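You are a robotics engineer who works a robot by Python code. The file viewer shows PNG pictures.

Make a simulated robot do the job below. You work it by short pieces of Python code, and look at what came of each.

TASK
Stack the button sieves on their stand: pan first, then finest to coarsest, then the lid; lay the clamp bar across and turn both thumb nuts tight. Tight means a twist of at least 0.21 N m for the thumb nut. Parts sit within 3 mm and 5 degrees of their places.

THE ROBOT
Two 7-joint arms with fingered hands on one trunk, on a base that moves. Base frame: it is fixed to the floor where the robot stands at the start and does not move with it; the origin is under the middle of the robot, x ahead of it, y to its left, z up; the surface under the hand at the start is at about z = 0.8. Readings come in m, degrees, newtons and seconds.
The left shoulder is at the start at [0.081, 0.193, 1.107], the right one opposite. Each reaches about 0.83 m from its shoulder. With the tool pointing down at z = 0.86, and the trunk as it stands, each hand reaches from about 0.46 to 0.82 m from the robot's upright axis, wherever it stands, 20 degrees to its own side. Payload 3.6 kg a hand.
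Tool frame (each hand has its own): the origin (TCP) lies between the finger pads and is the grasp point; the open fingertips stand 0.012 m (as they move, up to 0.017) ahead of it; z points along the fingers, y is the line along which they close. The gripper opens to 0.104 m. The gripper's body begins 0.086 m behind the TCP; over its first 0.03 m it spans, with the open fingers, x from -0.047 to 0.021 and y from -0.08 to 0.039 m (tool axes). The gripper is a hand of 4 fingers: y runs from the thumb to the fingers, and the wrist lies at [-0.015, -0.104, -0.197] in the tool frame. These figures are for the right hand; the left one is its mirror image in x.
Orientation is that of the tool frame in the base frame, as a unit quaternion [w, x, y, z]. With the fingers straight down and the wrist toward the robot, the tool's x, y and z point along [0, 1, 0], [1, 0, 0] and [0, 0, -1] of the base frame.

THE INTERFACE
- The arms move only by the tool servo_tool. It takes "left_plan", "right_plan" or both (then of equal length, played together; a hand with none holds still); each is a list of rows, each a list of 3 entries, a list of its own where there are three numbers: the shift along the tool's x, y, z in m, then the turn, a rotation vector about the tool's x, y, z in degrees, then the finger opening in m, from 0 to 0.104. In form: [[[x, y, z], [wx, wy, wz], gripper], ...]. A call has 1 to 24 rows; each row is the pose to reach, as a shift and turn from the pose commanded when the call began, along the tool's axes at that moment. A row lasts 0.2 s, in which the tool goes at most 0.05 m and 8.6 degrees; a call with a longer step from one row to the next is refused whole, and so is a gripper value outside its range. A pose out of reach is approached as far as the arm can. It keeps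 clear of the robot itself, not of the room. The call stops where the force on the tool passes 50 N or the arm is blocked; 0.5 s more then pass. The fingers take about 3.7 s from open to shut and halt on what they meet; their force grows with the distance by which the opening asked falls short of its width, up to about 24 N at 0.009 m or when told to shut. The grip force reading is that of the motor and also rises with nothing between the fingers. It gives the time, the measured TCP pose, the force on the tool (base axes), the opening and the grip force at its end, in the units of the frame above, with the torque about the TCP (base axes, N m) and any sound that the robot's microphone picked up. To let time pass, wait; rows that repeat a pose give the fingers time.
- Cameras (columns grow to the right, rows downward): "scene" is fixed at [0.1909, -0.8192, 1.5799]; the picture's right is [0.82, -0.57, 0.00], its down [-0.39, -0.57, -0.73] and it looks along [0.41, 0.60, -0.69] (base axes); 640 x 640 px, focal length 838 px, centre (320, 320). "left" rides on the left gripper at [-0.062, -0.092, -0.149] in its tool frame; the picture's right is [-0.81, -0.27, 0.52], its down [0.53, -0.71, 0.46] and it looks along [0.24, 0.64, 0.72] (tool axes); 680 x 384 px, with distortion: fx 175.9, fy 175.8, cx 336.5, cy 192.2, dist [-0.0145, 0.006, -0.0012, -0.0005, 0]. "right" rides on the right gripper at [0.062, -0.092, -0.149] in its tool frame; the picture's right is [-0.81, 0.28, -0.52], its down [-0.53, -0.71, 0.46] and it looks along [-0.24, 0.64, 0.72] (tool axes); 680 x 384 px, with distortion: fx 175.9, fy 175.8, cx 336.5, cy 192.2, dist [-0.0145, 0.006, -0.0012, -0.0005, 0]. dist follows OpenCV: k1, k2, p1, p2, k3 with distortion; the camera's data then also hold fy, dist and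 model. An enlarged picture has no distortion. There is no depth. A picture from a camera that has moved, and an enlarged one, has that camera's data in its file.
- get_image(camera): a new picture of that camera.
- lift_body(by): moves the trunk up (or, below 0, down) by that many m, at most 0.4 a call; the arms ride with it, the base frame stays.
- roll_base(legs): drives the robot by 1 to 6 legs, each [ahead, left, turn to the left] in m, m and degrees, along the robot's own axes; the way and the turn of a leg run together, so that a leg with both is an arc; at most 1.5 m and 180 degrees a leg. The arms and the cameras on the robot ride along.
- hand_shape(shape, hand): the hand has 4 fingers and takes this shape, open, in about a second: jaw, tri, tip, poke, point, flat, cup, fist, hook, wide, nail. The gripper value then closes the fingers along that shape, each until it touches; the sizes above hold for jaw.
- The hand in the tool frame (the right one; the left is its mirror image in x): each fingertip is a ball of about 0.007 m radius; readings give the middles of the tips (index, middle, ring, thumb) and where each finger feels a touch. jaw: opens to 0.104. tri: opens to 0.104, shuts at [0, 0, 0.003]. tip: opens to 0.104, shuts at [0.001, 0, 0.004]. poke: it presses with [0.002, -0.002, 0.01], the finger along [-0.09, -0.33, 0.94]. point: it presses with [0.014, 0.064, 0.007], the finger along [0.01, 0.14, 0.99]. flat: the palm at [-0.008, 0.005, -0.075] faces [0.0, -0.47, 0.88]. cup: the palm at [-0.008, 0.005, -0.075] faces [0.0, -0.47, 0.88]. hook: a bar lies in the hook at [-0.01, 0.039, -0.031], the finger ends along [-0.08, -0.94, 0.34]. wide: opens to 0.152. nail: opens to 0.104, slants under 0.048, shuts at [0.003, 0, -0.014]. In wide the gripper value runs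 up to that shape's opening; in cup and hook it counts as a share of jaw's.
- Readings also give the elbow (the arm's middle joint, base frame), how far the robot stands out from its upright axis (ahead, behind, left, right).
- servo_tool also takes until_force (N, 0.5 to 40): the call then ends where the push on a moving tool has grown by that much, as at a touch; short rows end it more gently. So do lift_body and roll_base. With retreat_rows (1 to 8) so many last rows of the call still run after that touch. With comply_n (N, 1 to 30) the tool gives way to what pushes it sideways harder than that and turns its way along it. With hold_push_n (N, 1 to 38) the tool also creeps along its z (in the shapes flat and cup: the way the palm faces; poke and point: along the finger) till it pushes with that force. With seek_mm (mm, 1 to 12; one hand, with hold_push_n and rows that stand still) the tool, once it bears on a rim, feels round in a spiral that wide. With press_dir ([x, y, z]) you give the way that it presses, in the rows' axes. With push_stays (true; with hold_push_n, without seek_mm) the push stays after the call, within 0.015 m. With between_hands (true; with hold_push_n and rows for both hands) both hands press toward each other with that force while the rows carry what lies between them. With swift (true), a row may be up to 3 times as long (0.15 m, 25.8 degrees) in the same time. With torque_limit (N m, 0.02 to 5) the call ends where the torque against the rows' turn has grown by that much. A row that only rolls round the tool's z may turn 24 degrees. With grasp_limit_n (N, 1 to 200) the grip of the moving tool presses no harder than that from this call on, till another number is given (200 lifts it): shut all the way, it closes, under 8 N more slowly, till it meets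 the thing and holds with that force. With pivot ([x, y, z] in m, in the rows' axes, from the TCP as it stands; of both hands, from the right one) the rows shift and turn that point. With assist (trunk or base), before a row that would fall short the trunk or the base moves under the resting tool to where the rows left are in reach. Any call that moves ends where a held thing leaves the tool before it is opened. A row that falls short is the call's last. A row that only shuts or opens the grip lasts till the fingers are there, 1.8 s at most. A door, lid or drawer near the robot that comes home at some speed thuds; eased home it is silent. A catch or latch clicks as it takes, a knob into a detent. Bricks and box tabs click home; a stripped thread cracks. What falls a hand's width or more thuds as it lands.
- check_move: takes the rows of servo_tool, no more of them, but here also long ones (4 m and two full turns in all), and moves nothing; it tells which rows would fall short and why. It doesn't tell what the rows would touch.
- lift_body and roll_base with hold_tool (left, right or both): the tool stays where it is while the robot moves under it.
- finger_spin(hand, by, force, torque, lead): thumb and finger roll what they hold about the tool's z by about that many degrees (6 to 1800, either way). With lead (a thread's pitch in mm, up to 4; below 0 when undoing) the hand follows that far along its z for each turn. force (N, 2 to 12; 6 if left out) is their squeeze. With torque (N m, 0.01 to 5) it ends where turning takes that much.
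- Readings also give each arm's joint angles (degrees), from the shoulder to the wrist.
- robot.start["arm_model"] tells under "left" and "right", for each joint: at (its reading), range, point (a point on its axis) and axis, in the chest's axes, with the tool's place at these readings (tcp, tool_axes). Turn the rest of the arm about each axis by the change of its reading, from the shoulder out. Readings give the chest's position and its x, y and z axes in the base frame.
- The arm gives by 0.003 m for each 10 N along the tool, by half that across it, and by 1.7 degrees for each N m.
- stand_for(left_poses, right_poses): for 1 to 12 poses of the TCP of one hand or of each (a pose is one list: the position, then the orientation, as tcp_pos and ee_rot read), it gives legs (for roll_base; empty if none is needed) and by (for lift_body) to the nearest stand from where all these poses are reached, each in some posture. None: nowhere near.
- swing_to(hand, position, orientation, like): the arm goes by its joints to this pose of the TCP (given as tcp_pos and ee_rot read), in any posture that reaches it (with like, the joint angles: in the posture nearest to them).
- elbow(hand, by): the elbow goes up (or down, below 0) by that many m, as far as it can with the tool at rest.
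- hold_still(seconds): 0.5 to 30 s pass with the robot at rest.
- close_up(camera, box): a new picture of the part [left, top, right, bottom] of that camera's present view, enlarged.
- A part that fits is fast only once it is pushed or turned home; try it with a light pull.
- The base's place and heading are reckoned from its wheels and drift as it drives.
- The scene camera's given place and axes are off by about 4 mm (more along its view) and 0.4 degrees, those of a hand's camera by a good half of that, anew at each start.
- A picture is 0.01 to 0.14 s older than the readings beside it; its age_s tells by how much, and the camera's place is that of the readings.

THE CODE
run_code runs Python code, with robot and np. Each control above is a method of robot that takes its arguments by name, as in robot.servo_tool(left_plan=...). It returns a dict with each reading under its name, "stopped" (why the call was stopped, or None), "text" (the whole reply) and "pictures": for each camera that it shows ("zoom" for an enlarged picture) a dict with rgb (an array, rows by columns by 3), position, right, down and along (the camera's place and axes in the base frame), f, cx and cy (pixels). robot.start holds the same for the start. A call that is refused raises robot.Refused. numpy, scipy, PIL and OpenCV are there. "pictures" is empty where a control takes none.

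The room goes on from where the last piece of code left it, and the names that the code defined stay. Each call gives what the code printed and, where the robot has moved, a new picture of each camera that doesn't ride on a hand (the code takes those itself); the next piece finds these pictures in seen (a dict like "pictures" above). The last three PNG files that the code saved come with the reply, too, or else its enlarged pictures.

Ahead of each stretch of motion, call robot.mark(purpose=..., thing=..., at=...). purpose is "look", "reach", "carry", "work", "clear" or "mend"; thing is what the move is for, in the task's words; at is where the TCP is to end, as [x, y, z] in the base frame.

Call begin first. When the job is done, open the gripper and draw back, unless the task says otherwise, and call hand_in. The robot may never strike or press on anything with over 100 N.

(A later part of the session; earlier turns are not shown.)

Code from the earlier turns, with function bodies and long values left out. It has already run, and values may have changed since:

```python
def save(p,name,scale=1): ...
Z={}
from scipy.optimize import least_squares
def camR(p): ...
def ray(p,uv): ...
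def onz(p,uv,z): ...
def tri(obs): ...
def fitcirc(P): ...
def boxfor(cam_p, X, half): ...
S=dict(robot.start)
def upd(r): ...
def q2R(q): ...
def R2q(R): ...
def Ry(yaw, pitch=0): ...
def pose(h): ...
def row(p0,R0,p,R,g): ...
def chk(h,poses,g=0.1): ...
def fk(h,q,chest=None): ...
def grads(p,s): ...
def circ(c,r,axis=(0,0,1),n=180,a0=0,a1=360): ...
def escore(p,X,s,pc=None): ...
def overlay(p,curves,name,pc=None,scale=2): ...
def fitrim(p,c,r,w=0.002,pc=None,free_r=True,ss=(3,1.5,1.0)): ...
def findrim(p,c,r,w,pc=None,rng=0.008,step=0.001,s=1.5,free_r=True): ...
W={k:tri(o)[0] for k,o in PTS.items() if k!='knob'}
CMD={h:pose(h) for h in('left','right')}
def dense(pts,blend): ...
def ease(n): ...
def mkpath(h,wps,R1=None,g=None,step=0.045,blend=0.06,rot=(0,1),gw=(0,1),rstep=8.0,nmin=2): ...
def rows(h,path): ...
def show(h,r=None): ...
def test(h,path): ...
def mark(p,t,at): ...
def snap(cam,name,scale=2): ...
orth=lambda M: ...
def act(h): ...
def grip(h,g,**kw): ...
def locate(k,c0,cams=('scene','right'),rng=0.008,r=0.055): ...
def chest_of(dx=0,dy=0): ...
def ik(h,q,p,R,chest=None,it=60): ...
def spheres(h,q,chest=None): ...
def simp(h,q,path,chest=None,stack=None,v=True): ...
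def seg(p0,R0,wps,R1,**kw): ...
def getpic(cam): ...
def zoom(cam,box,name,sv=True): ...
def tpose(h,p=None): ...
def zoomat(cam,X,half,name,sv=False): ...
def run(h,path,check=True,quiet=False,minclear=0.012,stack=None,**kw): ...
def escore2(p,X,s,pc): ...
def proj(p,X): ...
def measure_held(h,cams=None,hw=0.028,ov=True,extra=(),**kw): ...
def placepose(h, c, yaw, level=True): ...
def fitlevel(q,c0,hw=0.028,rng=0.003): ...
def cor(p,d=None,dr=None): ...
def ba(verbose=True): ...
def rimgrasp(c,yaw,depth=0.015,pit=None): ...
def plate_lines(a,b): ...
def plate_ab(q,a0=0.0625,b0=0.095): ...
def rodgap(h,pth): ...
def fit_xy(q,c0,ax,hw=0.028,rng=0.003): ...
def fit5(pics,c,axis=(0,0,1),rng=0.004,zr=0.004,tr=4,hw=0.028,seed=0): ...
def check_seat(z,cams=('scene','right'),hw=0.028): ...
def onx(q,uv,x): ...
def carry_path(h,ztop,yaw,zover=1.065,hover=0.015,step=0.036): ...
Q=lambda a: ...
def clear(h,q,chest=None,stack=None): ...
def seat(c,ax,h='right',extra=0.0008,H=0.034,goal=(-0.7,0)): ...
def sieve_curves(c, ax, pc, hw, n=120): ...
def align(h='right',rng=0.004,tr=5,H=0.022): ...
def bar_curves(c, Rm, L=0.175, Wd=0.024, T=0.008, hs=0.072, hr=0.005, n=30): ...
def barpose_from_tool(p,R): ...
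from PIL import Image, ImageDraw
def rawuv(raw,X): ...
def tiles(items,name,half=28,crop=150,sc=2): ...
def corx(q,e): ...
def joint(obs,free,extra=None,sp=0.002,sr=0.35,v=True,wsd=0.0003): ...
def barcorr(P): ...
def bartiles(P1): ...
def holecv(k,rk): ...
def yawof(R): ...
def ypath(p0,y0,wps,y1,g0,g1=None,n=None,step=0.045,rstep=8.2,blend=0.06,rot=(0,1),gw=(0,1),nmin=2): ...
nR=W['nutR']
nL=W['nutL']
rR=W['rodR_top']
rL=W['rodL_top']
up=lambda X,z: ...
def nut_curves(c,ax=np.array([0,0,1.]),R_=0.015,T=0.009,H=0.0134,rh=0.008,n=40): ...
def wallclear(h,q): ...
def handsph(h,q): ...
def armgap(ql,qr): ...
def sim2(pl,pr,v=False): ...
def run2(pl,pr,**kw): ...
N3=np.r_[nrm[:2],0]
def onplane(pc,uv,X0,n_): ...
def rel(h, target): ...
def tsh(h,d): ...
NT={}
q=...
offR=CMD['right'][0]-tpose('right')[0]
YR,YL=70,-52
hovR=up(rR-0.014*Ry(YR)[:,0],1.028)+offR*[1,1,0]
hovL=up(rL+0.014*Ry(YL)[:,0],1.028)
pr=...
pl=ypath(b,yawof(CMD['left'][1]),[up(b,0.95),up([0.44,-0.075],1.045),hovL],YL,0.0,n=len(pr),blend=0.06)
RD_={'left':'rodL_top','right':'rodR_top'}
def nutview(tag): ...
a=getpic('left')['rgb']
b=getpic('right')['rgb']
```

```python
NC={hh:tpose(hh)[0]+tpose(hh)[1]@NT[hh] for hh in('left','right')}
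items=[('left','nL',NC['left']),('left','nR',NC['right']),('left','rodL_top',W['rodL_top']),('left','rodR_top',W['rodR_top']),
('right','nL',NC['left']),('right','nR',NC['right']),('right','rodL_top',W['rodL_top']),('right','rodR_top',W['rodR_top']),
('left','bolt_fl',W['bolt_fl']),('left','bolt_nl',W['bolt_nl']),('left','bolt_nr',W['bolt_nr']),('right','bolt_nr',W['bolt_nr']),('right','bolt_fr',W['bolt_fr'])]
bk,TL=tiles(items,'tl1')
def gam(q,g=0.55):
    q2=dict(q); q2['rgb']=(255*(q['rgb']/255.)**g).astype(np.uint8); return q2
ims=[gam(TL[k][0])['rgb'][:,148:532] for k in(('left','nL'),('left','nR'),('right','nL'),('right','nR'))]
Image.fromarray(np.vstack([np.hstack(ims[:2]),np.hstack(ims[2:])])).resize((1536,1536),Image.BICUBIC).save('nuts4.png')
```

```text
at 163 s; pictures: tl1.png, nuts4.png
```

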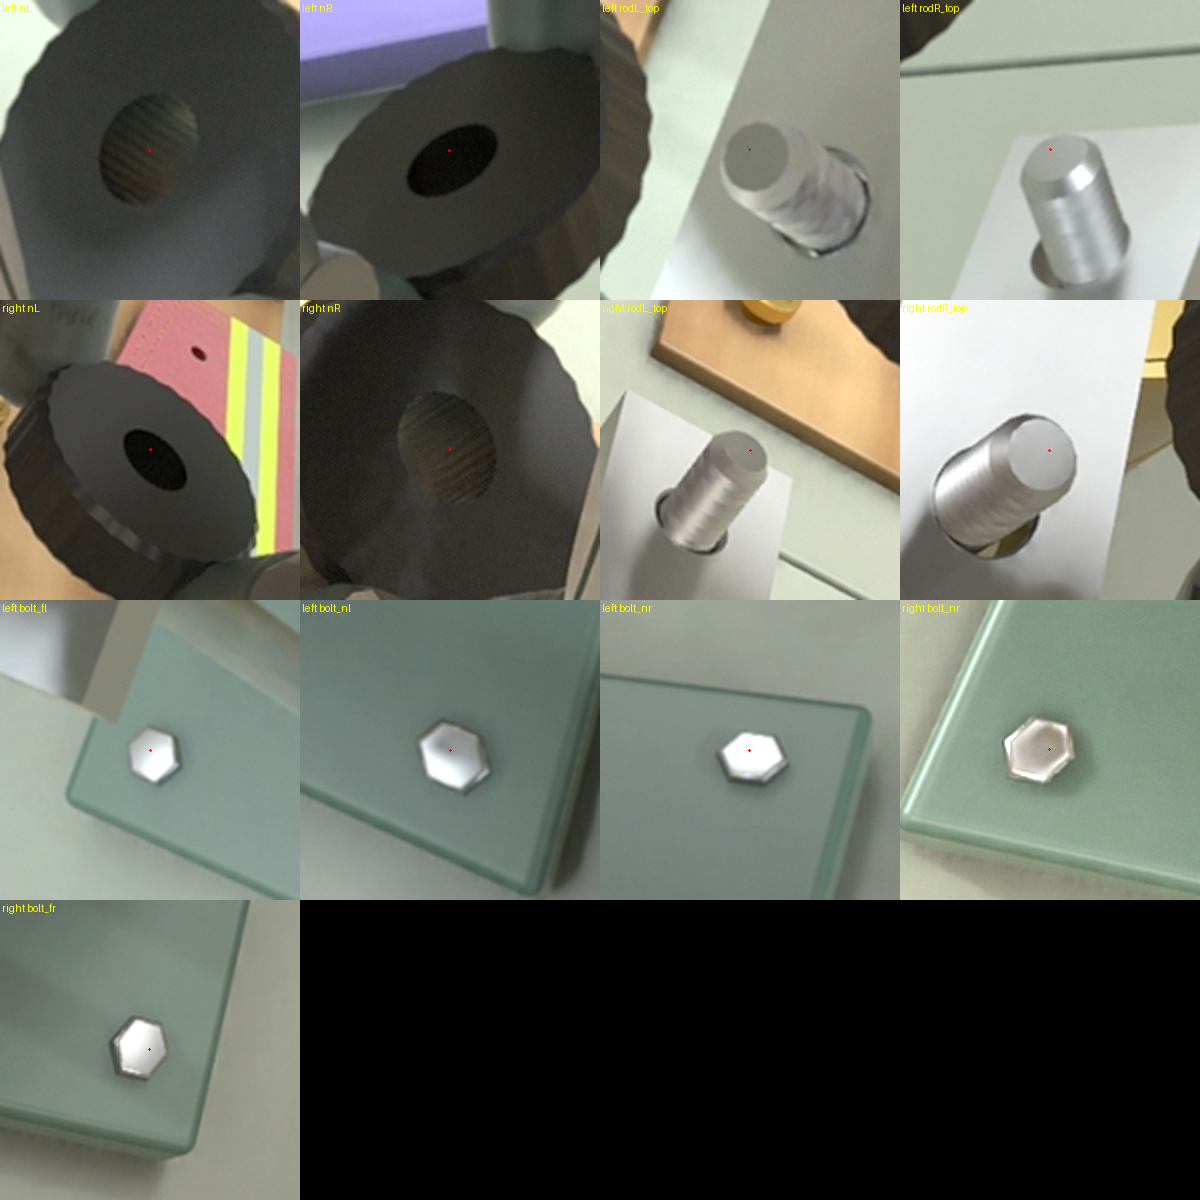

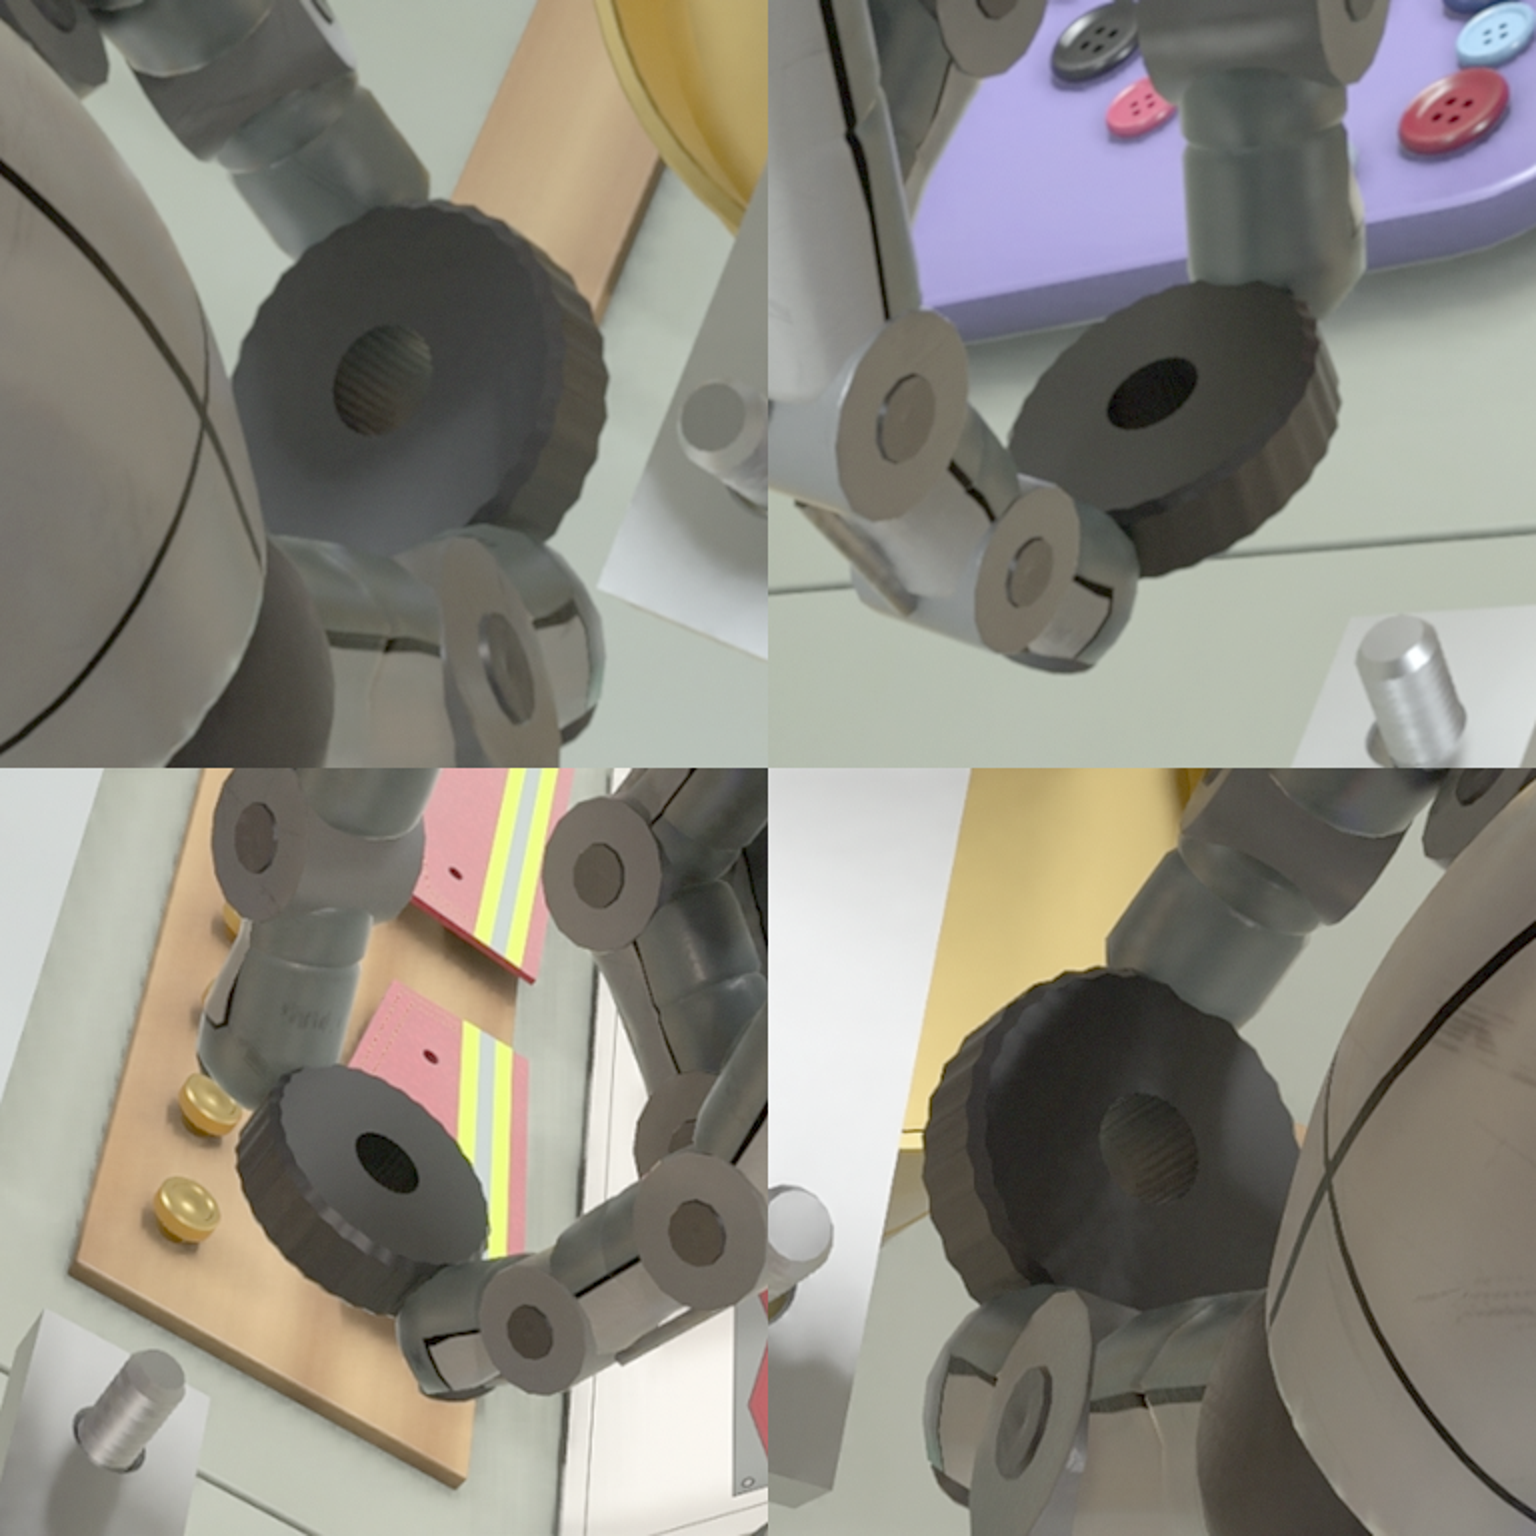

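```python
ob=[(c,k,bk(c,k,uv)) for c,k,uv in(('left','nL',(149.5,150)),('left','nR',(452.5,160)),('left','rodL_top',(756.5,156)),('left','rodR_top',(1061,158.5)),('right','nL',(155.5,460)),('right','nR',(447.5,447)),('right','rodL_top',(739.5,454.5)),('right','rodR_top',(1042,454.5)),('left','bolt_fl',(153.5,754.5)),('left','bolt_nl',(451.5,755.5)),('left','bolt_nr',(751.5,756)),('right','bolt_nr',(1040,749)),('right','bolt_fr',(141,1047)))]
E,P=joint(ob,{'nL':NC['left'],'nR':NC['right']})
from scipy.spatial import ConvexHull
from scipy import ndimage as ndi
def nuthull(pc,c,ax,dm):
    X=np.vstack([circ(c,dm[0]-0.0007,ax,n=72),circ(c-0.0007*ax,dm[0],ax,n=72),circ(c-dm[1]*ax,dm[0],ax,n=72)]); uv=proj(pc,X); return ConvexHull(uv),uv
def silpts(q,pc,c,ax,dm,win=9,ratio=1.6):
    Hh,uv=nuthull(pc,c,ax,dm); V=uv[Hh.vertices]; m=V.mean(0); g=ndi.gaussian_filter(q['rgb'].astype(float).mean(2),0.7); out=[]
    for a in np.linspace(0,2*np.pi,160,endpoint=False):
        d=np.array([np.cos(a),np.sin(a)]); den=Hh.equations[:,:2]@d; t0=np.min((-(Hh.equations[:,:2]@m+Hh.equations[:,2])/np.where(den>1e-9,den,1e-9)))
        t=t0+np.arange(-win,win+.01,0.25); pts=m+t[:,None]*d; s=ndi.map_coordinates(g,[pts[:,1]-0.5,pts[:,0]-0.5],order=1); ds=np.gradient(s); i=ds.argmax()
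        if 10<=i<len(t)-10 and s[i+10]>ratio*s[i-10]+12 and s[i-10]<62: out.append(pts[i])
    return np.array(out)
def axof(t): a=np.array([t[0],t[1],1.]); return a/np.linalg.norm(a)
def fitnut(views,c0,dm,freedm=False,sc=0.0002,t0=(0,0),st=0.3):
    x=np.r_[c0,t0,dm]
    for it in range(2):
        pts=[silpts(q,pc,x[:3],axof(x[3:5]),x[5:]) for q,pc in views]
        def res(x):
            r=[]
            for (q,pc),pp in zip(views,pts):
                if len(pp)==0: continue
                Hh,_=nuthull(pc,x[:3],axof(x[3:5]),x[5:]); r+=list((pp@Hh.equations[:,:2].T+Hh.equations[:,2]).max(1)/1.5)
            return np.r_[r,(x[:3]-c0)/sc,(x[3:5]-t0)/st,(x[5:]-dm)/(0.002 if freedm else 1e-5)]
        o=least_squares(res,x,loss='soft_l1',x_scale=[1e-3]*3+[0.05]*2+[1e-3]*2); x=o.x
    print('c',x[:3].round(4),'d',((x[:3]-c0)*1000).round(1),'tilt',np.degrees(x[3:5]).round(1),'dm',(x[5:]*1000).round(2),'n',[len(p) for p in pts],'rms',round(np.sqrt(np.mean(o.fun[:-7]**2))*1.5,2))
    return x[:3],axof(x[3:5]),x[5:]
dm=np.array([0.0148,0.008])
for k,X in(('nR_s',nR),('nR_l',nR),('tl2_left_nutR',nR),('tl1_right_nutL',nL),('n_right',nR)):
    fitnut([(Z[k],cor(Z[k]))],X,dm,True,sc=0.001,st=1e-4)
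```

```text
left [ 0.6 -0.4  1.2] [-0.02  0.09  0.07]
right [-0.6  0.6  0.7] [-0.1  -0.23 -0.12]
bolt_fl [ 0.4823 -0.1478  0.8138] d [-0.1  0.  -0. ] sd [0.3 0.3 0.3]
bolt_fr [ 0.4565 -0.3116  0.8139] d [0.  0.1 0. ] sd [0.3 0.3 0.3]
bolt_nl [ 0.3837 -0.1322  0.8139] d [0. 0. 0.] sd [0.2 0.2 0.3]
bolt_nr [ 0.3579 -0.2959  0.8139] d [ 0. -0.  0.] sd [0.2 0.2 0.3]
nL [ 0.4416 -0.142   1.0288] d [ 1.2 -0.6  0.1] sd [0.4 0.4 0.5]
nR [ 0.4225 -0.2949  1.0296] d [0.3 0.5 0.6] sd [0.3 0.4 0.4]
rodL_top [ 0.4311 -0.1509  0.9954] d [ 0.  -0.1 -0.1] sd [0.2 0.3 0.3]
rodR_top [ 0.4087 -0.2931  0.9954] d [-0. -0.  0.] sd [0.2 0.3 0.3]
res [-0.7 -0.2  0.5  0.1  0.9  0.2 -0.8 -0.1 -1.1  0.   0.4  0.   1.4 -0.2 -0.6 -0.1 -0.2 -0.1  0.1 -0.1  0.2  0.2  0.1  0.  -0.1  0.2]
c [ 0.7167 -0.4545  0.8133] d [-0.1 -0.1 -0.1] tilt [-0.  0.] dm [14.97  7.68] n [90] rms 0.41
c [ 0.7167 -0.4542  0.8133] d [-0.1  0.2 -0.2] tilt [-0.  0.] dm [14.84 10.62] n [103] rms 1.03
c [ 0.7167 -0.4543  0.8133] d [-0.1  0.2 -0.2] tilt [-0.  0.] dm [14.9   9.86] n [94] rms 0.84
c [ 0.431  -0.0083  0.8122] d [ 0.  -2.5 -1.2] tilt [0. 0.] dm [14.94 11.09] n [113] rms 0.75
c [ 0.7163 -0.4546  0.8134] d [-0.5 -0.2 -0.1] tilt [ 0. -0.] dm [15.08  6.98] n [95] rms 1.97
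at 163 s; pictures: none, as the robot has not moved
```

```python
dm=np.array([0.01495,0.0077]); NF={}; ims=[]
def drawfit(q,pc,c,ax,extra=()):
    im=Image.fromarray(gam(q)['rgb']).resize((1360,768),Image.BICUBIC); d=ImageDraw.Draw(im)
    for X,col in zip([circ(c,0.01425,ax,n=50),circ(c-0.0077*ax,0.01495,ax,n=50),circ(c,0.0042,ax,n=24)]+list(extra),('red','cyan','magenta','lime','yellow')):
        for u,v in proj(pc,X)*2: d.ellipse([u-1,v-1,u+1,v+1],fill=col)
    u=int(np.clip(proj(pc,c)[0][0]*2,384,1360-384))
    return np.array(im)[:768,u-384:u+384]
for k in('nL','nR'):
    views=[(TL[(c,k)][0],corx(TL[(c,k)][0],E[c])) for c in('left','right')]
    for v_ in views: fitnut([v_],P[k],dm)
    NF[k]=fitnut(views,P[k],dm)
    ims+=[drawfit(q,pc,*NF[k][:2]) for q,pc in views]
Image.fromarray(np.vstack([np.hstack(ims[:2]),np.hstack(ims[2:])])).save('nuts4.png')
for hh,k in(('left','nL'),('right','nR')): print(hh,np.degrees(tpose(hh)[1].T@NF[k][1]).round(1)[:2])
```

```text
c [ 0.4414 -0.142   1.0289] d [-0.2  0.   0.1] tilt [ 1.1 -1.5] dm [14.96  7.7 ] n [98] rms 1.45
c [ 0.4416 -0.1421  1.0287] d [ 0.  -0.1 -0.1] tilt [-0.1 -1.5] dm [14.95  7.7 ] n [121] rms 0.4
c [ 0.4415 -0.1421  1.0287] d [-0.  -0.1 -0.1] tilt [ 0.5 -1.7] dm [14.95  7.7 ] n [98, 120] rms 1.1
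c [ 0.4226 -0.2946  1.0294] d [ 0.   0.3 -0.1] tilt [0.9 1.5] dm [14.95  7.7 ] n [100] rms 1.06
c [ 0.4221 -0.295   1.0297] d [-0.4 -0.1  0.1] tilt [-0.8  3.3] dm [14.96  7.7 ] n [112] rms 1.78
c [ 0.4225 -0.2949  1.0293] d [-0.1 -0.  -0.3] tilt [0.2 1.3] dm [14.96  7.7 ] n [100, 111] rms 1.6
left [-0.5  1.4]
right [-0.   1.2]
at 163 s; pictures: nuts4.png
```

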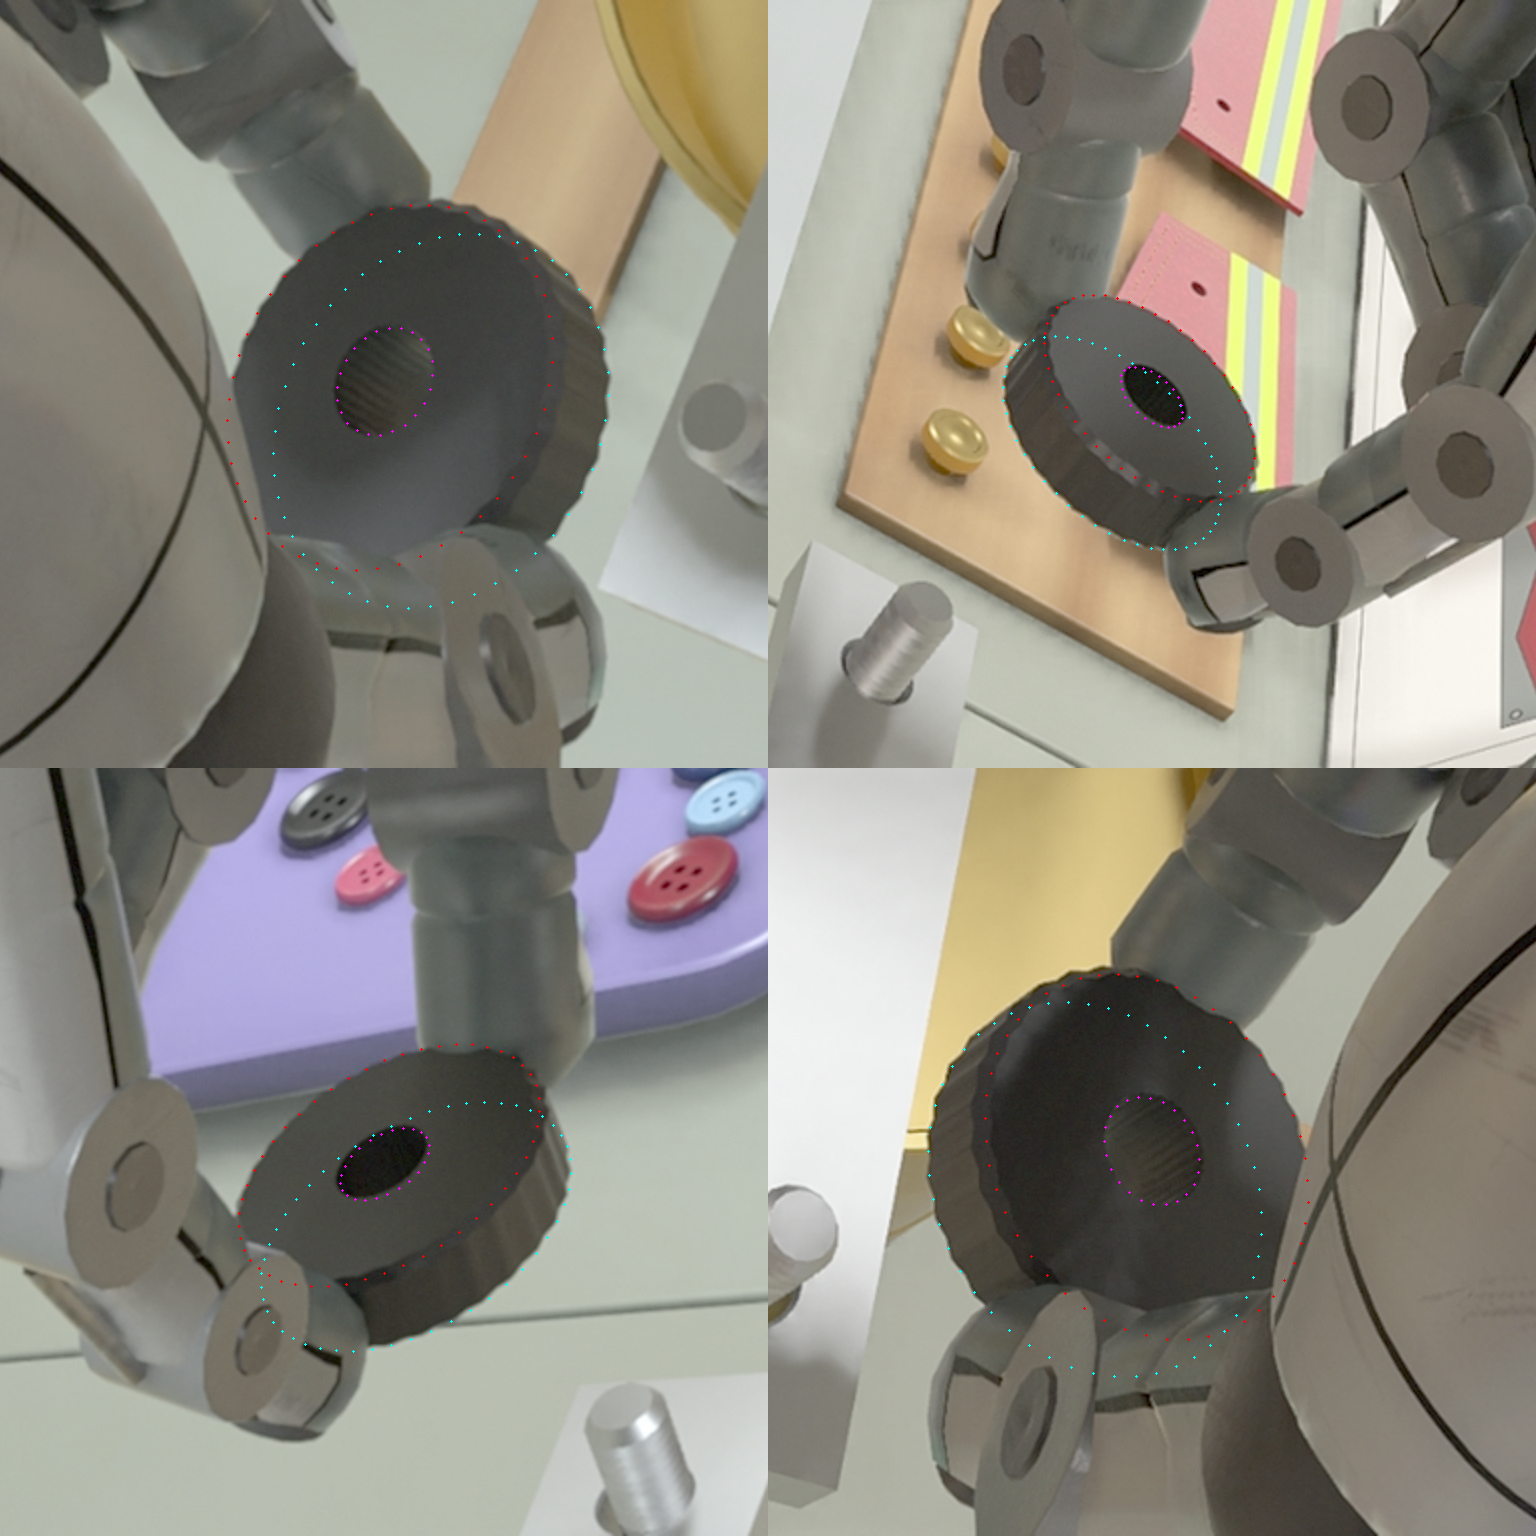

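```python
KK={'left':'nL','right':'nR'}; PP={}; PRED={}
for hh in('left','right'):
    c,ax,_=NF[KK[hh]]; b=c-0.011*ax; rod=W[RD_[hh]]; d=np.r_[(rod-b)[:2],1.0116-c[2]]; print(hh,d*1000)
    p0=CMD[hh][0]; PP[hh]=mkpath(hh,[p0+d*[0.95,0.95,0.6],p0+d],blend=0.008,nmin=5); PRED[KK[hh]]=c+d
r=run2(PP['left'],PP['right'])
def nuttiles():
    NC={hh:tpose(hh)[0]+tpose(hh)[1]@NT[hh] for hh in('left','right')}
    items=[('left','nL',NC['left']),('left','nR',NC['right']),('right','nL',NC['left']),('right','nR',NC['right']),
    ('left','bolt_nl',W['bolt_nl']),('left','bolt_nr',W['bolt_nr']),('right','bolt_nr',W['bolt_nr']),('right','bolt_fr',W['bolt_fr']),
    ('left','bolt_fl',W['bolt_fl']),('left','rodR_top',W['rodR_top']-[0,0,0.005]),('right','rodL_top',W['rodL_top']-[0,0,0.005]),('scene','rodR_top',W['rodR_top'])]
    return tiles(items,'tl1')
TLh,Eh=TL,E
for k,(q,o,i) in TLh.items(): Z['hov_%s_%s'%k]=q
bk,TL=nuttiles()
for hh in('left','right'): print(hh,((tpose(hh)[0]+tpose(hh)[1]@NT[hh]-W[RD_[hh]])*1000).round(1))
```

```text
left [-10.3184  -9.0676 -17.0672]
right [-13.6757   2.1011 -17.6545]
t 164.8 stopped: None | tcp [ 0.4322 -0.1505  1.0103] err mm [ 0.4  0.8 -0.6] rot err [ 0.07 -0.22  0.07] F [0.0, 0.7, 0.6] T [-0.04, 0.0, 0.01] gap 0.0281 grip 6.1
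   elbow [0.4805, 0.2105, 1.2293] q [129.9, -8.4, -89.9, 108.4, 65.4, -70.6, 71.6] chest [0.163, 0.0894, 1.1766]
    {'left_touch': [[-0.0009, 0.0159, 0.0041], None, None, [0.0003, -0.0153, 0.0015]], 'right_touch': [[0.0, 0.0148, 0.0027], None, None, [0.0006, -0.0146, 0.0026]], "left joints allow a turn about the tool's z of": [110.0, -30.0], "right joints allow a turn about the tool's z of": [70.0, -70.0]}
   actual [ 0.4324 -0.1517  1.0105] err mm [ 0.5 -0.4 -0.4] rot [ 0.08 -0.13 -0.16]
t 164.8 stopped: None | tcp [ 0.4083 -0.2933  1.0111] err mm [-2.6  0.   0.8] rot err [-0.02 -0.11 -0.17] F [-0.1, -0.8, 0.1] T [-0.01, 0.0, -0.01] gap 0.028 grip 6.1
   elbow [0.1075, -0.4023, 1.1212] q [145.4, 111.3, -100.9, 117.8, 120.3, -88.2, -57.7] chest [0.163, 0.0894, 1.1766]
    {'left_touch': [[-0.0009, 0.0159, 0.0041], None, None, [0.0003, -0.0153, 0.0015]], 'right_touch': [[0.0, 0.0148, 0.0027], None, None, [0.0006, -0.0146, 0.0026]], "left joints allow a turn about the tool's z of": [110.0, -30.0], "right joints allow a turn about the tool's z of": [70.0, -70.0]}
   actual [ 0.4094 -0.2938  1.0111] err mm [-1.5 -0.5  0.7] rot [-0.14 -0.2   0.  ]
left [ 0.2 -0.1 16.4]
right [-0.2 -0.3 16.3]
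at 165 s; pictures: scene, tl1.png
```

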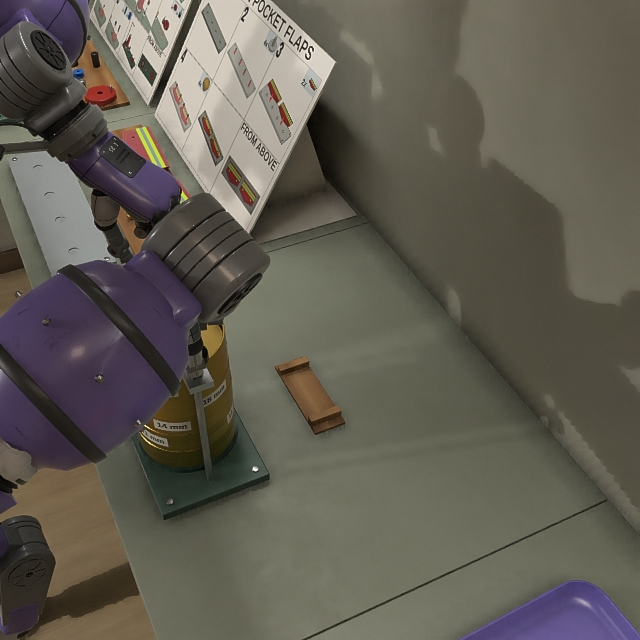

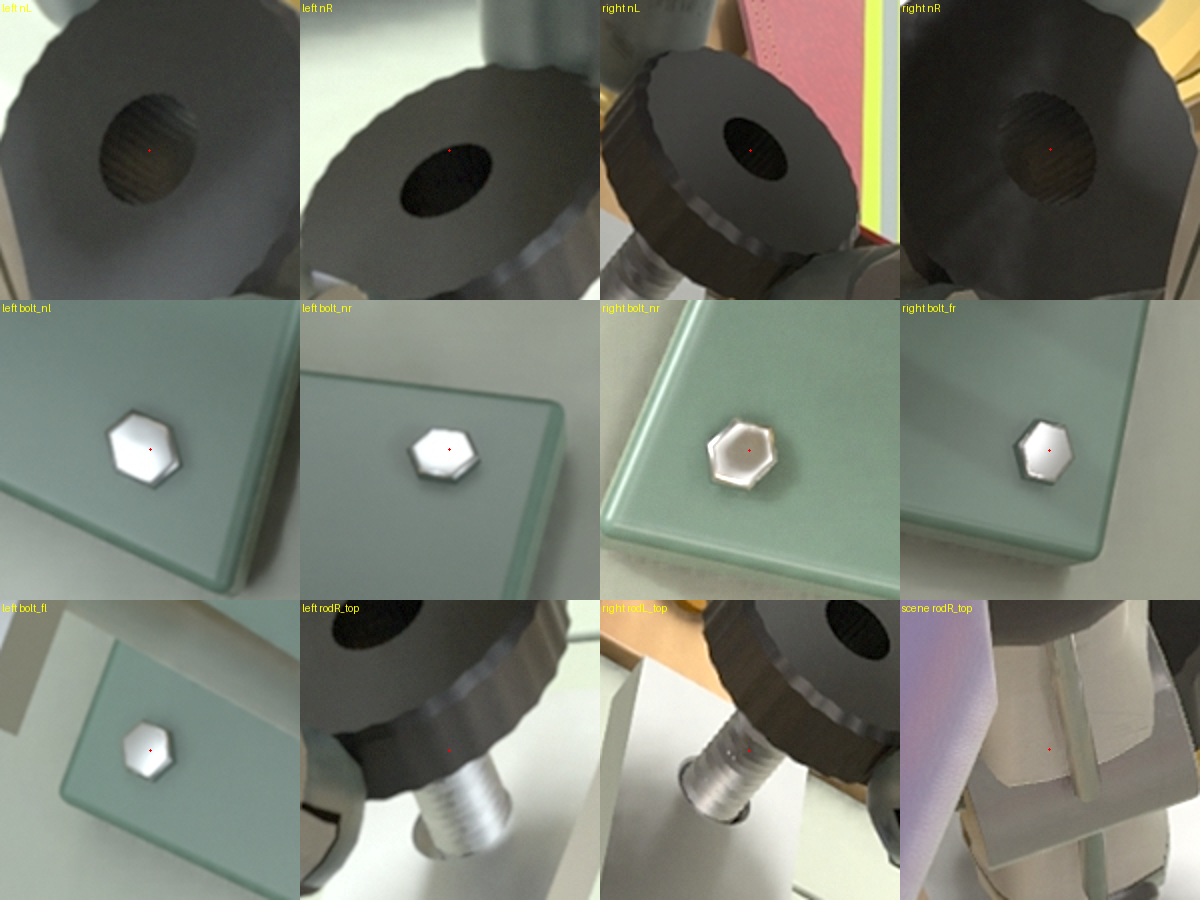

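```python
for k,hh,uv in(('cLf','left',(795,507)),('cLn','left',(977,584)),('cRn','right',(280,554)),('cRf','right',(485.5,610))):
    W[k]=onz(corx(Z['n1_'+hh],Eh[hh]),np.array(uv)/2,0.9818); print(k,W[k])
print(np.linalg.norm(W['cLf']-W['cLn']),np.linalg.norm(W['cRf']-W['cRn']),np.linalg.norm(W['cLf']-W['cRf']),np.linalg.norm(W['cLn']-W['cRn']))
bk2,TL2=tiles([(c,k,W[k]) for c in('left','right') for k in('cLf','cLn','cRn','cRf')]+[('scene','cRn',W['cRn']),('scene','cRf',W['cRf'])],'tl2')
```

```text
cLf [ 0.4451 -0.1369  0.9818]
cLn [ 0.4214 -0.1333  0.9818]
cRn [ 0.3954 -0.3072  0.9818]
cRf [ 0.4192 -0.3106  0.9818]
0.024012990732025757 0.024054170033943105 0.17559960982836864 0.17583967585435079
at 165 s; pictures: tl2.png
```

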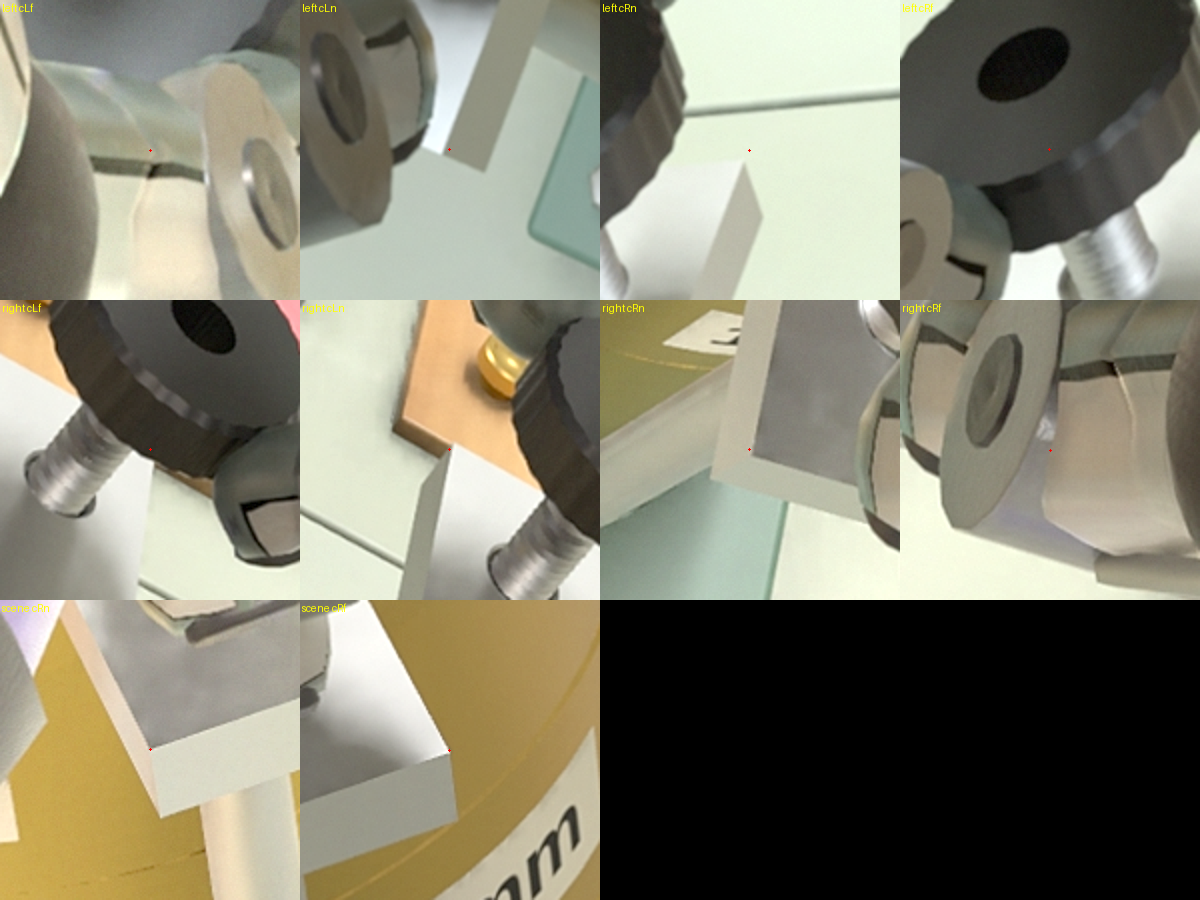

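```python
ob=[(c,k,bk(c,k,uv)) for c,k,uv in(('left','nL',(149.5,150)),('left','nR',(446.5,180)),('right','nL',(755.5,149.5)),('right','nR',(1047.5,147)),('left','bolt_nl',(141.5,447.5)),('left','bolt_nr',(443,452)),('right','bolt_nr',(743,453)),('right','bolt_fr',(1047,450.5)),('left','bolt_fl',(146.5,750)))]
ob+=[(c,k,bk2(c,k,uv)) for c,k,uv in(('left','cLn',(442,155)),('left','cRn',(745,161)),('right','cLn',(452.5,445)),('right','cRn',(753,456)),('scene','cRn',(150.5,748)))]
E,P=joint(ob,PRED,wsd=0.00015)
for hh in('left','right'):
    k=KK[hh]; print(hh,'bottom off',((P[k]-0.012*NF[k][1]-W[RD_[hh]])*1000).round(2))
```

```text
left [-0.7 -1.   1.1] [0.13 0.08 0.12]
right [-0.5  1.4 -1.2] [-0.15 -0.2  -0.09]
bolt_fl [ 0.4823 -0.1478  0.8139] d [-0.  0. -0.] sd [0.1 0.1 0.1]
bolt_fr [ 0.4565 -0.3116  0.8139] d [0. 0. 0.] sd [0.1 0.1 0.1]
bolt_nl [ 0.3837 -0.1323  0.8139] d [ 0. -0.  0.] sd [0.1 0.1 0.1]
bolt_nr [ 0.3578 -0.296   0.8139] d [-0.  -0.1  0. ] sd [0.1 0.1 0.1]
cLn [ 0.4214 -0.1333  0.9818] d [0.1 0.  0. ] sd [0.1 0.1 0.1]
cRn [ 0.3954 -0.3072  0.9818] d [0. 0. 0.] sd [0.1 0.1 0.1]
nL [ 0.4311 -0.1517  1.0119] d [-0.1 -0.5  0.3] sd [0.3 0.3 0.4]
nR [ 0.4086 -0.2923  1.0105] d [-0.2  0.5 -1.1] sd [0.2 0.2 0.3]
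res [-0.3 -0.1  0.2  0.  -0.4  0.   0.1  0.  -0.   0.3  0.1  0.5  0.4 -0.3 -0.2  0.5 -0.1 -0.3  0.6 -0.  -0.6 -0.3  0.2 -0.1 -0.2 -0.1 -0.1  0.5]
left bottom off [-0.15 -0.48  4.48]
right bottom off [-0.23  0.47  3.11]
at 165 s; pictures: none, as the robot has not moved
```

```python
Z0={}
for hh in('left','right'):
    k=KK[hh]; mark('carry','thumb nut',up(W[RD_[hh]],1.006))
    d=-(P[k]-0.012*NF[k][1]-W[RD_[hh]]); d[2]=0; p0,R0=CMD[hh]; Z0[hh]=(S[hh+'_tcp_pos'][2]+tpose(hh)[0][2])/2
    path=[(p0+d+[0,0,-z],R0,0.0) for z in np.arange(0.0006,0.0101,0.0008)]
    r=run(hh,path,check=False,until_force=2.0)
    print('sank',Z0[hh]-(S[hh+'_tcp_pos'][2]+tpose(hh)[0][2])/2)
def nutz(k,z0,show_=True):
    # height and tilt of a nut that sits on its rod, from both hand cameras
    rod=W['rodL_top' if k=='nL' else 'rodR_top']; c0=up(rod,z0); views=[]
    for cam in('left','right'):
        raw=getpic(cam); u,v=rawuv(raw,c0-[0,0,0.006]); q=zoom(cam,[u-49.6,v-28,u+49.6,v+28],'nz_%s_%s'%(cam,k),False); views.append((q,cor(q)))
    c,ax,_=fitnut(views,c0,dm,sc=0.001)
    return c,ax,[drawfit(q,pc,c,ax,[np.array([W[j] for j in('cLf','cLn','cRn','cRf')])]) for q,pc in views]
def look2(zl,zr):
    cl,al,a=nutz('nL',zl); cr,ar,b=nutz('nR',zr); Image.fromarray(np.vstack([np.hstack(a),np.hstack(b)])).save('nuts4.png'); return cl,cr
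cl,cr=look2(tpose('left')[0][2]+0.0013,tpose('right')[0][2]+0.0006)
```

```text
t 167.5 stopped: None | tcp [ 0.4319 -0.1507  1.0022] err mm [-0.1  0.1  0.7] rot err [ 0.07 -0.22  0.07] F [-0.4, 0.0, 0.1] T [-0.04, -0.02, 0.02] gap 0.0281 grip 6.6
   elbow [0.4804, 0.211, 1.2231] q [128.9, -8.3, -91.1, 108.9, 64.0, -70.2, 72.3] chest [0.163, 0.0894, 1.1766]
    {'left_touch': [[-0.0008, 0.0145, 0.0036], None, None, [-0.0001, -0.0151, 0.0019]], 'right_touch': [[-0.0001, 0.0146, 0.0034], None, None, [0.0004, -0.0139, 0.0035]], "left joints allow a turn about the tool's z of": [110.0, -30.0]}
   actual [ 0.4323 -0.1507  1.0007] err mm [ 0.4  0.1 -0.8] rot [ 0.1  -0.14 -0.08]
sank 0.008946516889169587
t 170.4 stopped: None | tcp [ 0.4091 -0.2939  1.0013] err mm [-2.  -0.1  0.4] rot err [-0.02 -0.11 -0.17] F [-0.5, 0.5, -0.7] T [0.04, -0.04, -0.03] gap 0.0279 grip 5.9
   elbow [0.1059, -0.4014, 1.1218] q [144.6, 111.6, -102.1, 117.9, 119.6, -86.8, -59.0] chest [0.1629, 0.0894, 1.1766]
    {'left_touch': [[-0.0013, 0.0152, 0.0041], None, None, [0.0014, -0.0153, 0.0022]], 'right_touch': [[-0.0006, 0.0158, 0.0023], None, None, [0.0014, -0.0138, 0.0024]], "right joints allow a turn about the tool's z of": [70.0, -80.0]}
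   actual [ 0.4104 -0.2957  1.0008] err mm [-0.7 -1.9 -0.2] rot [-0.22 -0.15 -0.03]
sank 0.010197268381590963
c [ 0.4321 -0.1504  1.0008] d [ 0.9  0.4 -1.3] tilt [ 0.5 -2.1] dm [14.95  7.7 ] n [68, 96] rms 1.22
c [ 0.4101 -0.294   0.9991] d [ 1.4 -0.9 -2.3] tilt [0.5 0.8] dm [14.95  7.7 ] n [92, 84] rms 1.75
at 170 s; pictures: scene, nuts4.png
```

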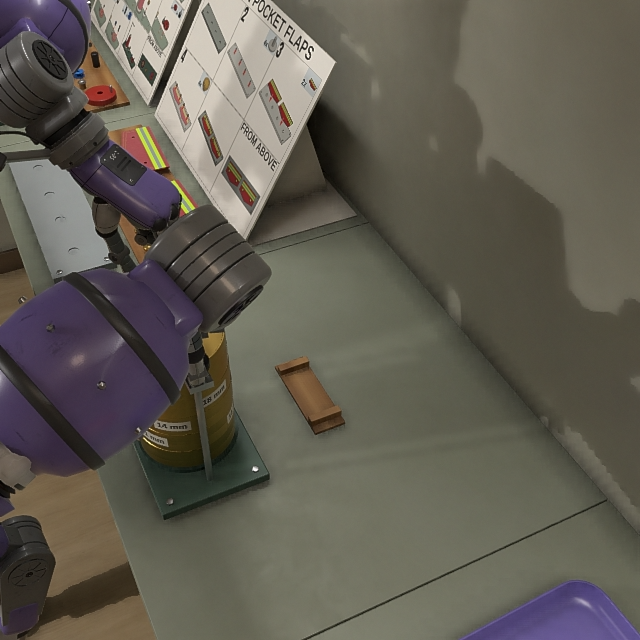

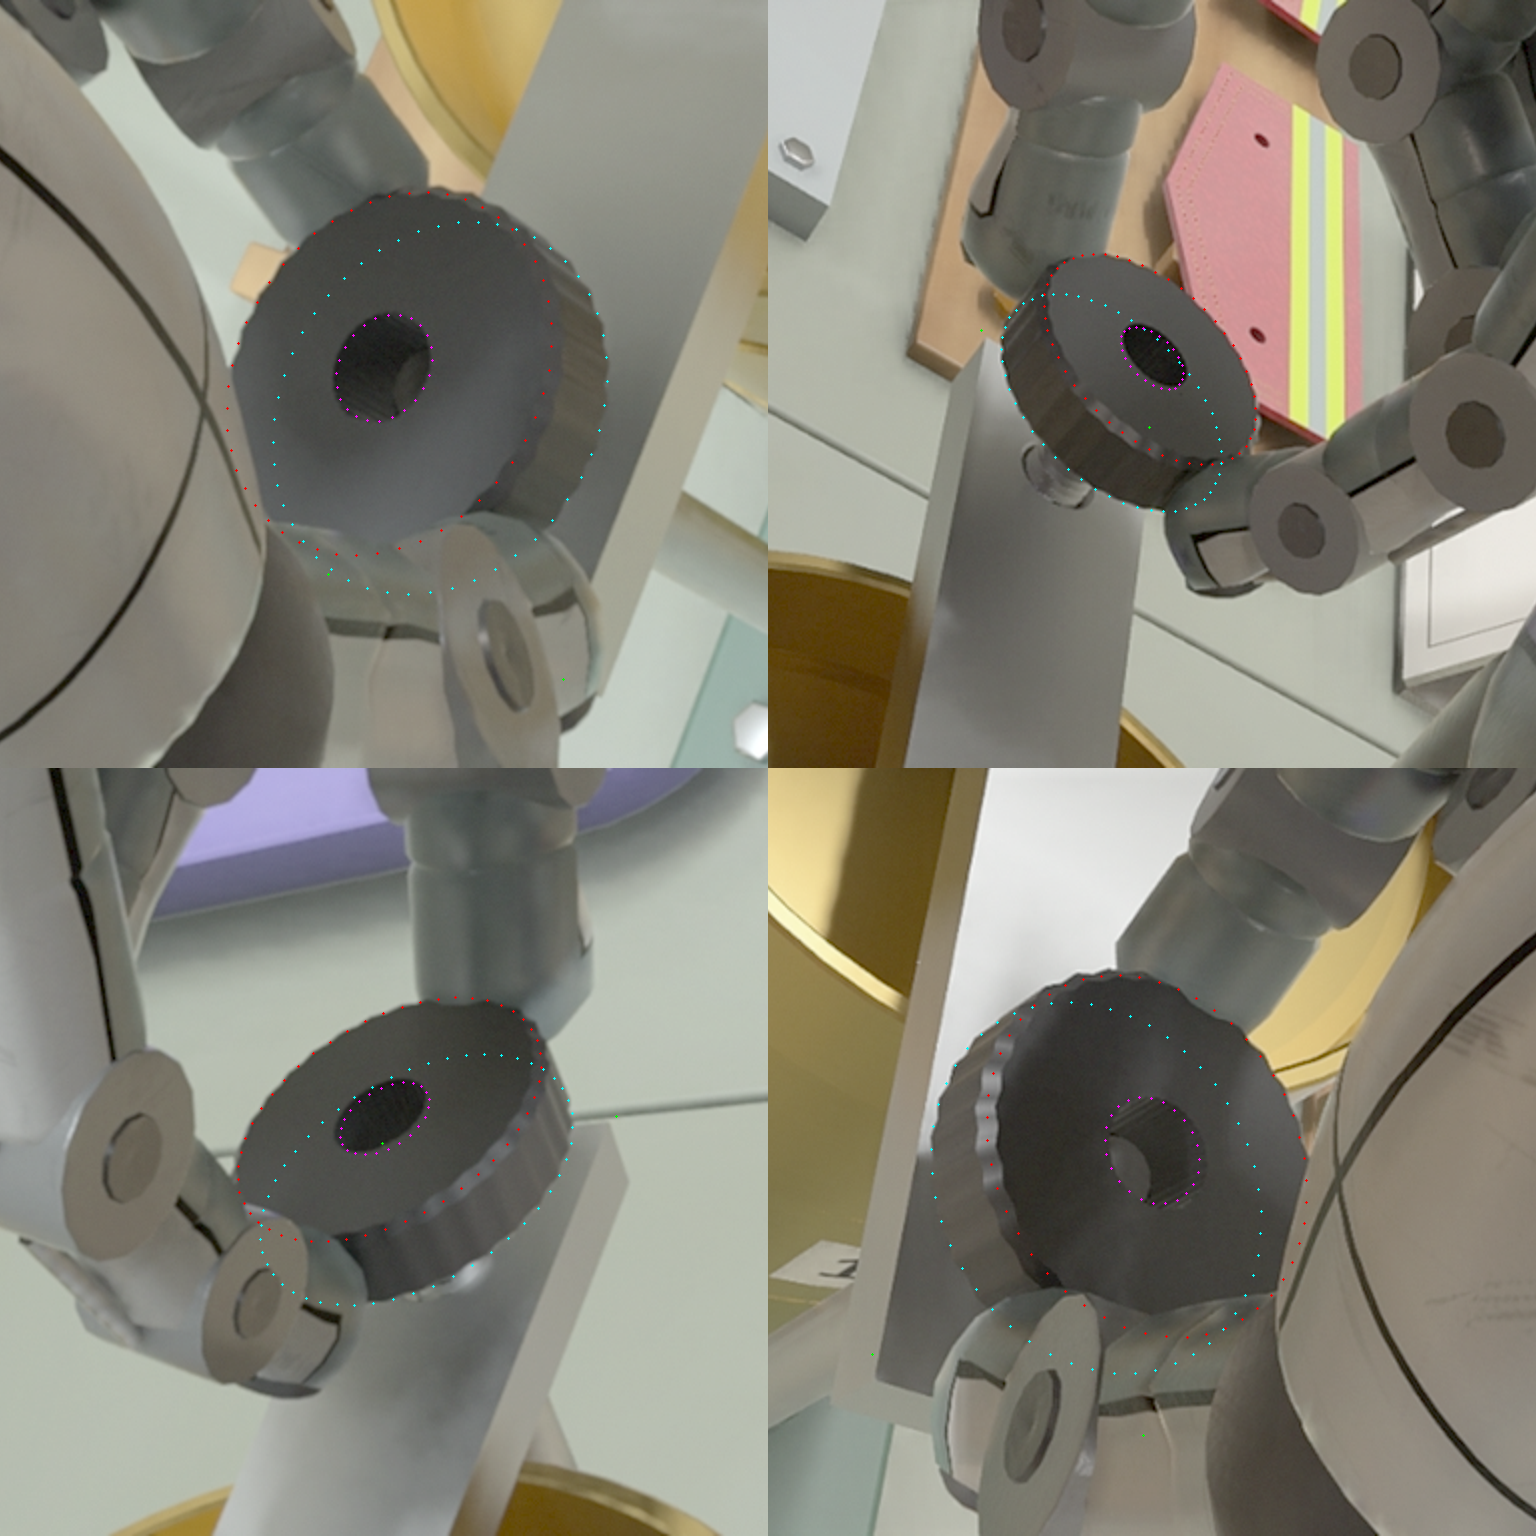

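```python
for hh in('left','right'):
    mark('carry','thumb nut',up(W[RD_[hh]],0.998))
    p0,R0=CMD[hh]; z0=(S[hh+'_tcp_pos'][2]+tpose(hh)[0][2])/2
    path=[(p0+[0,0,-z],R0,0.0) for z in np.arange(0.0007,0.0081,0.0008)]
    r=run(hh,path,check=False,until_force=2.0)
    print('sank',z0-(S[hh+'_tcp_pos'][2]+tpose(hh)[0][2])/2)
cl,cr=look2(tpose('left')[0][2]+0.0013,tpose('right')[0][2]+0.0006)
```

```text
t 171.9 stopped: stopped in row 5 (left hand): the force on the tool changed by as much as was asked; the commanded pose now lies on the row's line, as far along as the tool got | tcp [ 0.4307 -0.1512  0.9994] err mm [-1.3 -0.4  5.8] rot err [ 0.07 -0.22  0.07] F [0.2, -1.0, 1.0] T [0.0, 0.0, 0.0] gap 0.0271 grip 6.0
   elbow [0.4803, 0.2119, 1.2224] q [128.7, -8.4, -91.3, 108.9, 63.6, -70.2, 72.5] chest [0.1629, 0.0893, 1.1766]
    {'left_touch': [[-0.0006, 0.0148, 0.0036], None, None, [0.0008, -0.014, 0.0033]], 'right_touch': [[-0.0001, 0.0147, 0.0034], None, None, [0.0007, -0.0142, 0.0033]], "left joints allow a turn about the tool's z of": [110.0, -30.0], 'stopped in row 5 (left hand)': "the force on the tool changed by as much as was asked; the commanded pose now lies on the row's line, as far along as the tool got"}
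   actual [ 0.4319 -0.1523  0.9997] err mm [-0.1 -1.5  6.1] rot [ 0.15 -0.18 -0.19]
sank 0.001988056215437739
t 173.6 stopped: stopped in row 6 (right hand): the force on the tool changed by as much as was asked; the commanded pose now lies on the row's line, as far along as the tool got | tcp [ 0.4082 -0.2933  0.9995] err mm [-2.9  0.5  6.5] rot err [-0.02 -0.11 -0.17] F [0.0, -0.7, 1.3] T [0.03, 0.0, 0.04] gap 0.0287 grip 6.0
   elbow [0.1073, -0.4049, 1.1245] q [144.4, 111.7, -102.2, 117.9, 119.5, -86.6, -59.2] chest [0.1629, 0.0894, 1.1765]
    {'left_touch': [[-0.0009, 0.0146, 0.004], None, None, [0.0009, -0.0143, 0.0022]], 'right_touch': [[-0.0004, 0.0142, 0.0029], None, None, [0.0008, -0.0142, 0.0031]], "right joints allow a turn about the tool's z of": [70.0, -80.0], 'stopped in row 6 (right hand)': "the force on the tool changed by as much as was asked; the commanded pose now lies on the row's line, as far along as the tool got"}
   actual [ 0.4097 -0.2949  0.9984] err mm [-1.5 -1.1  5.3] rot [-0.1  -0.3  -0.04]
sank 0.002176204053407682
c [ 0.4302 -0.1514  1.0011] d [-1.  -0.6 -0. ] tilt [-4.6 -2.2] dm [14.95  7.7 ] n [58, 19] rms 2.25
c [ 0.4085 -0.2931  0.9986] d [-0.2 -0.  -0.3] tilt [-4.   8.8] dm [14.96  7.7 ] n [71, 92] rms 1.93
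at 174 s; pictures: scene, nuts4.png
```

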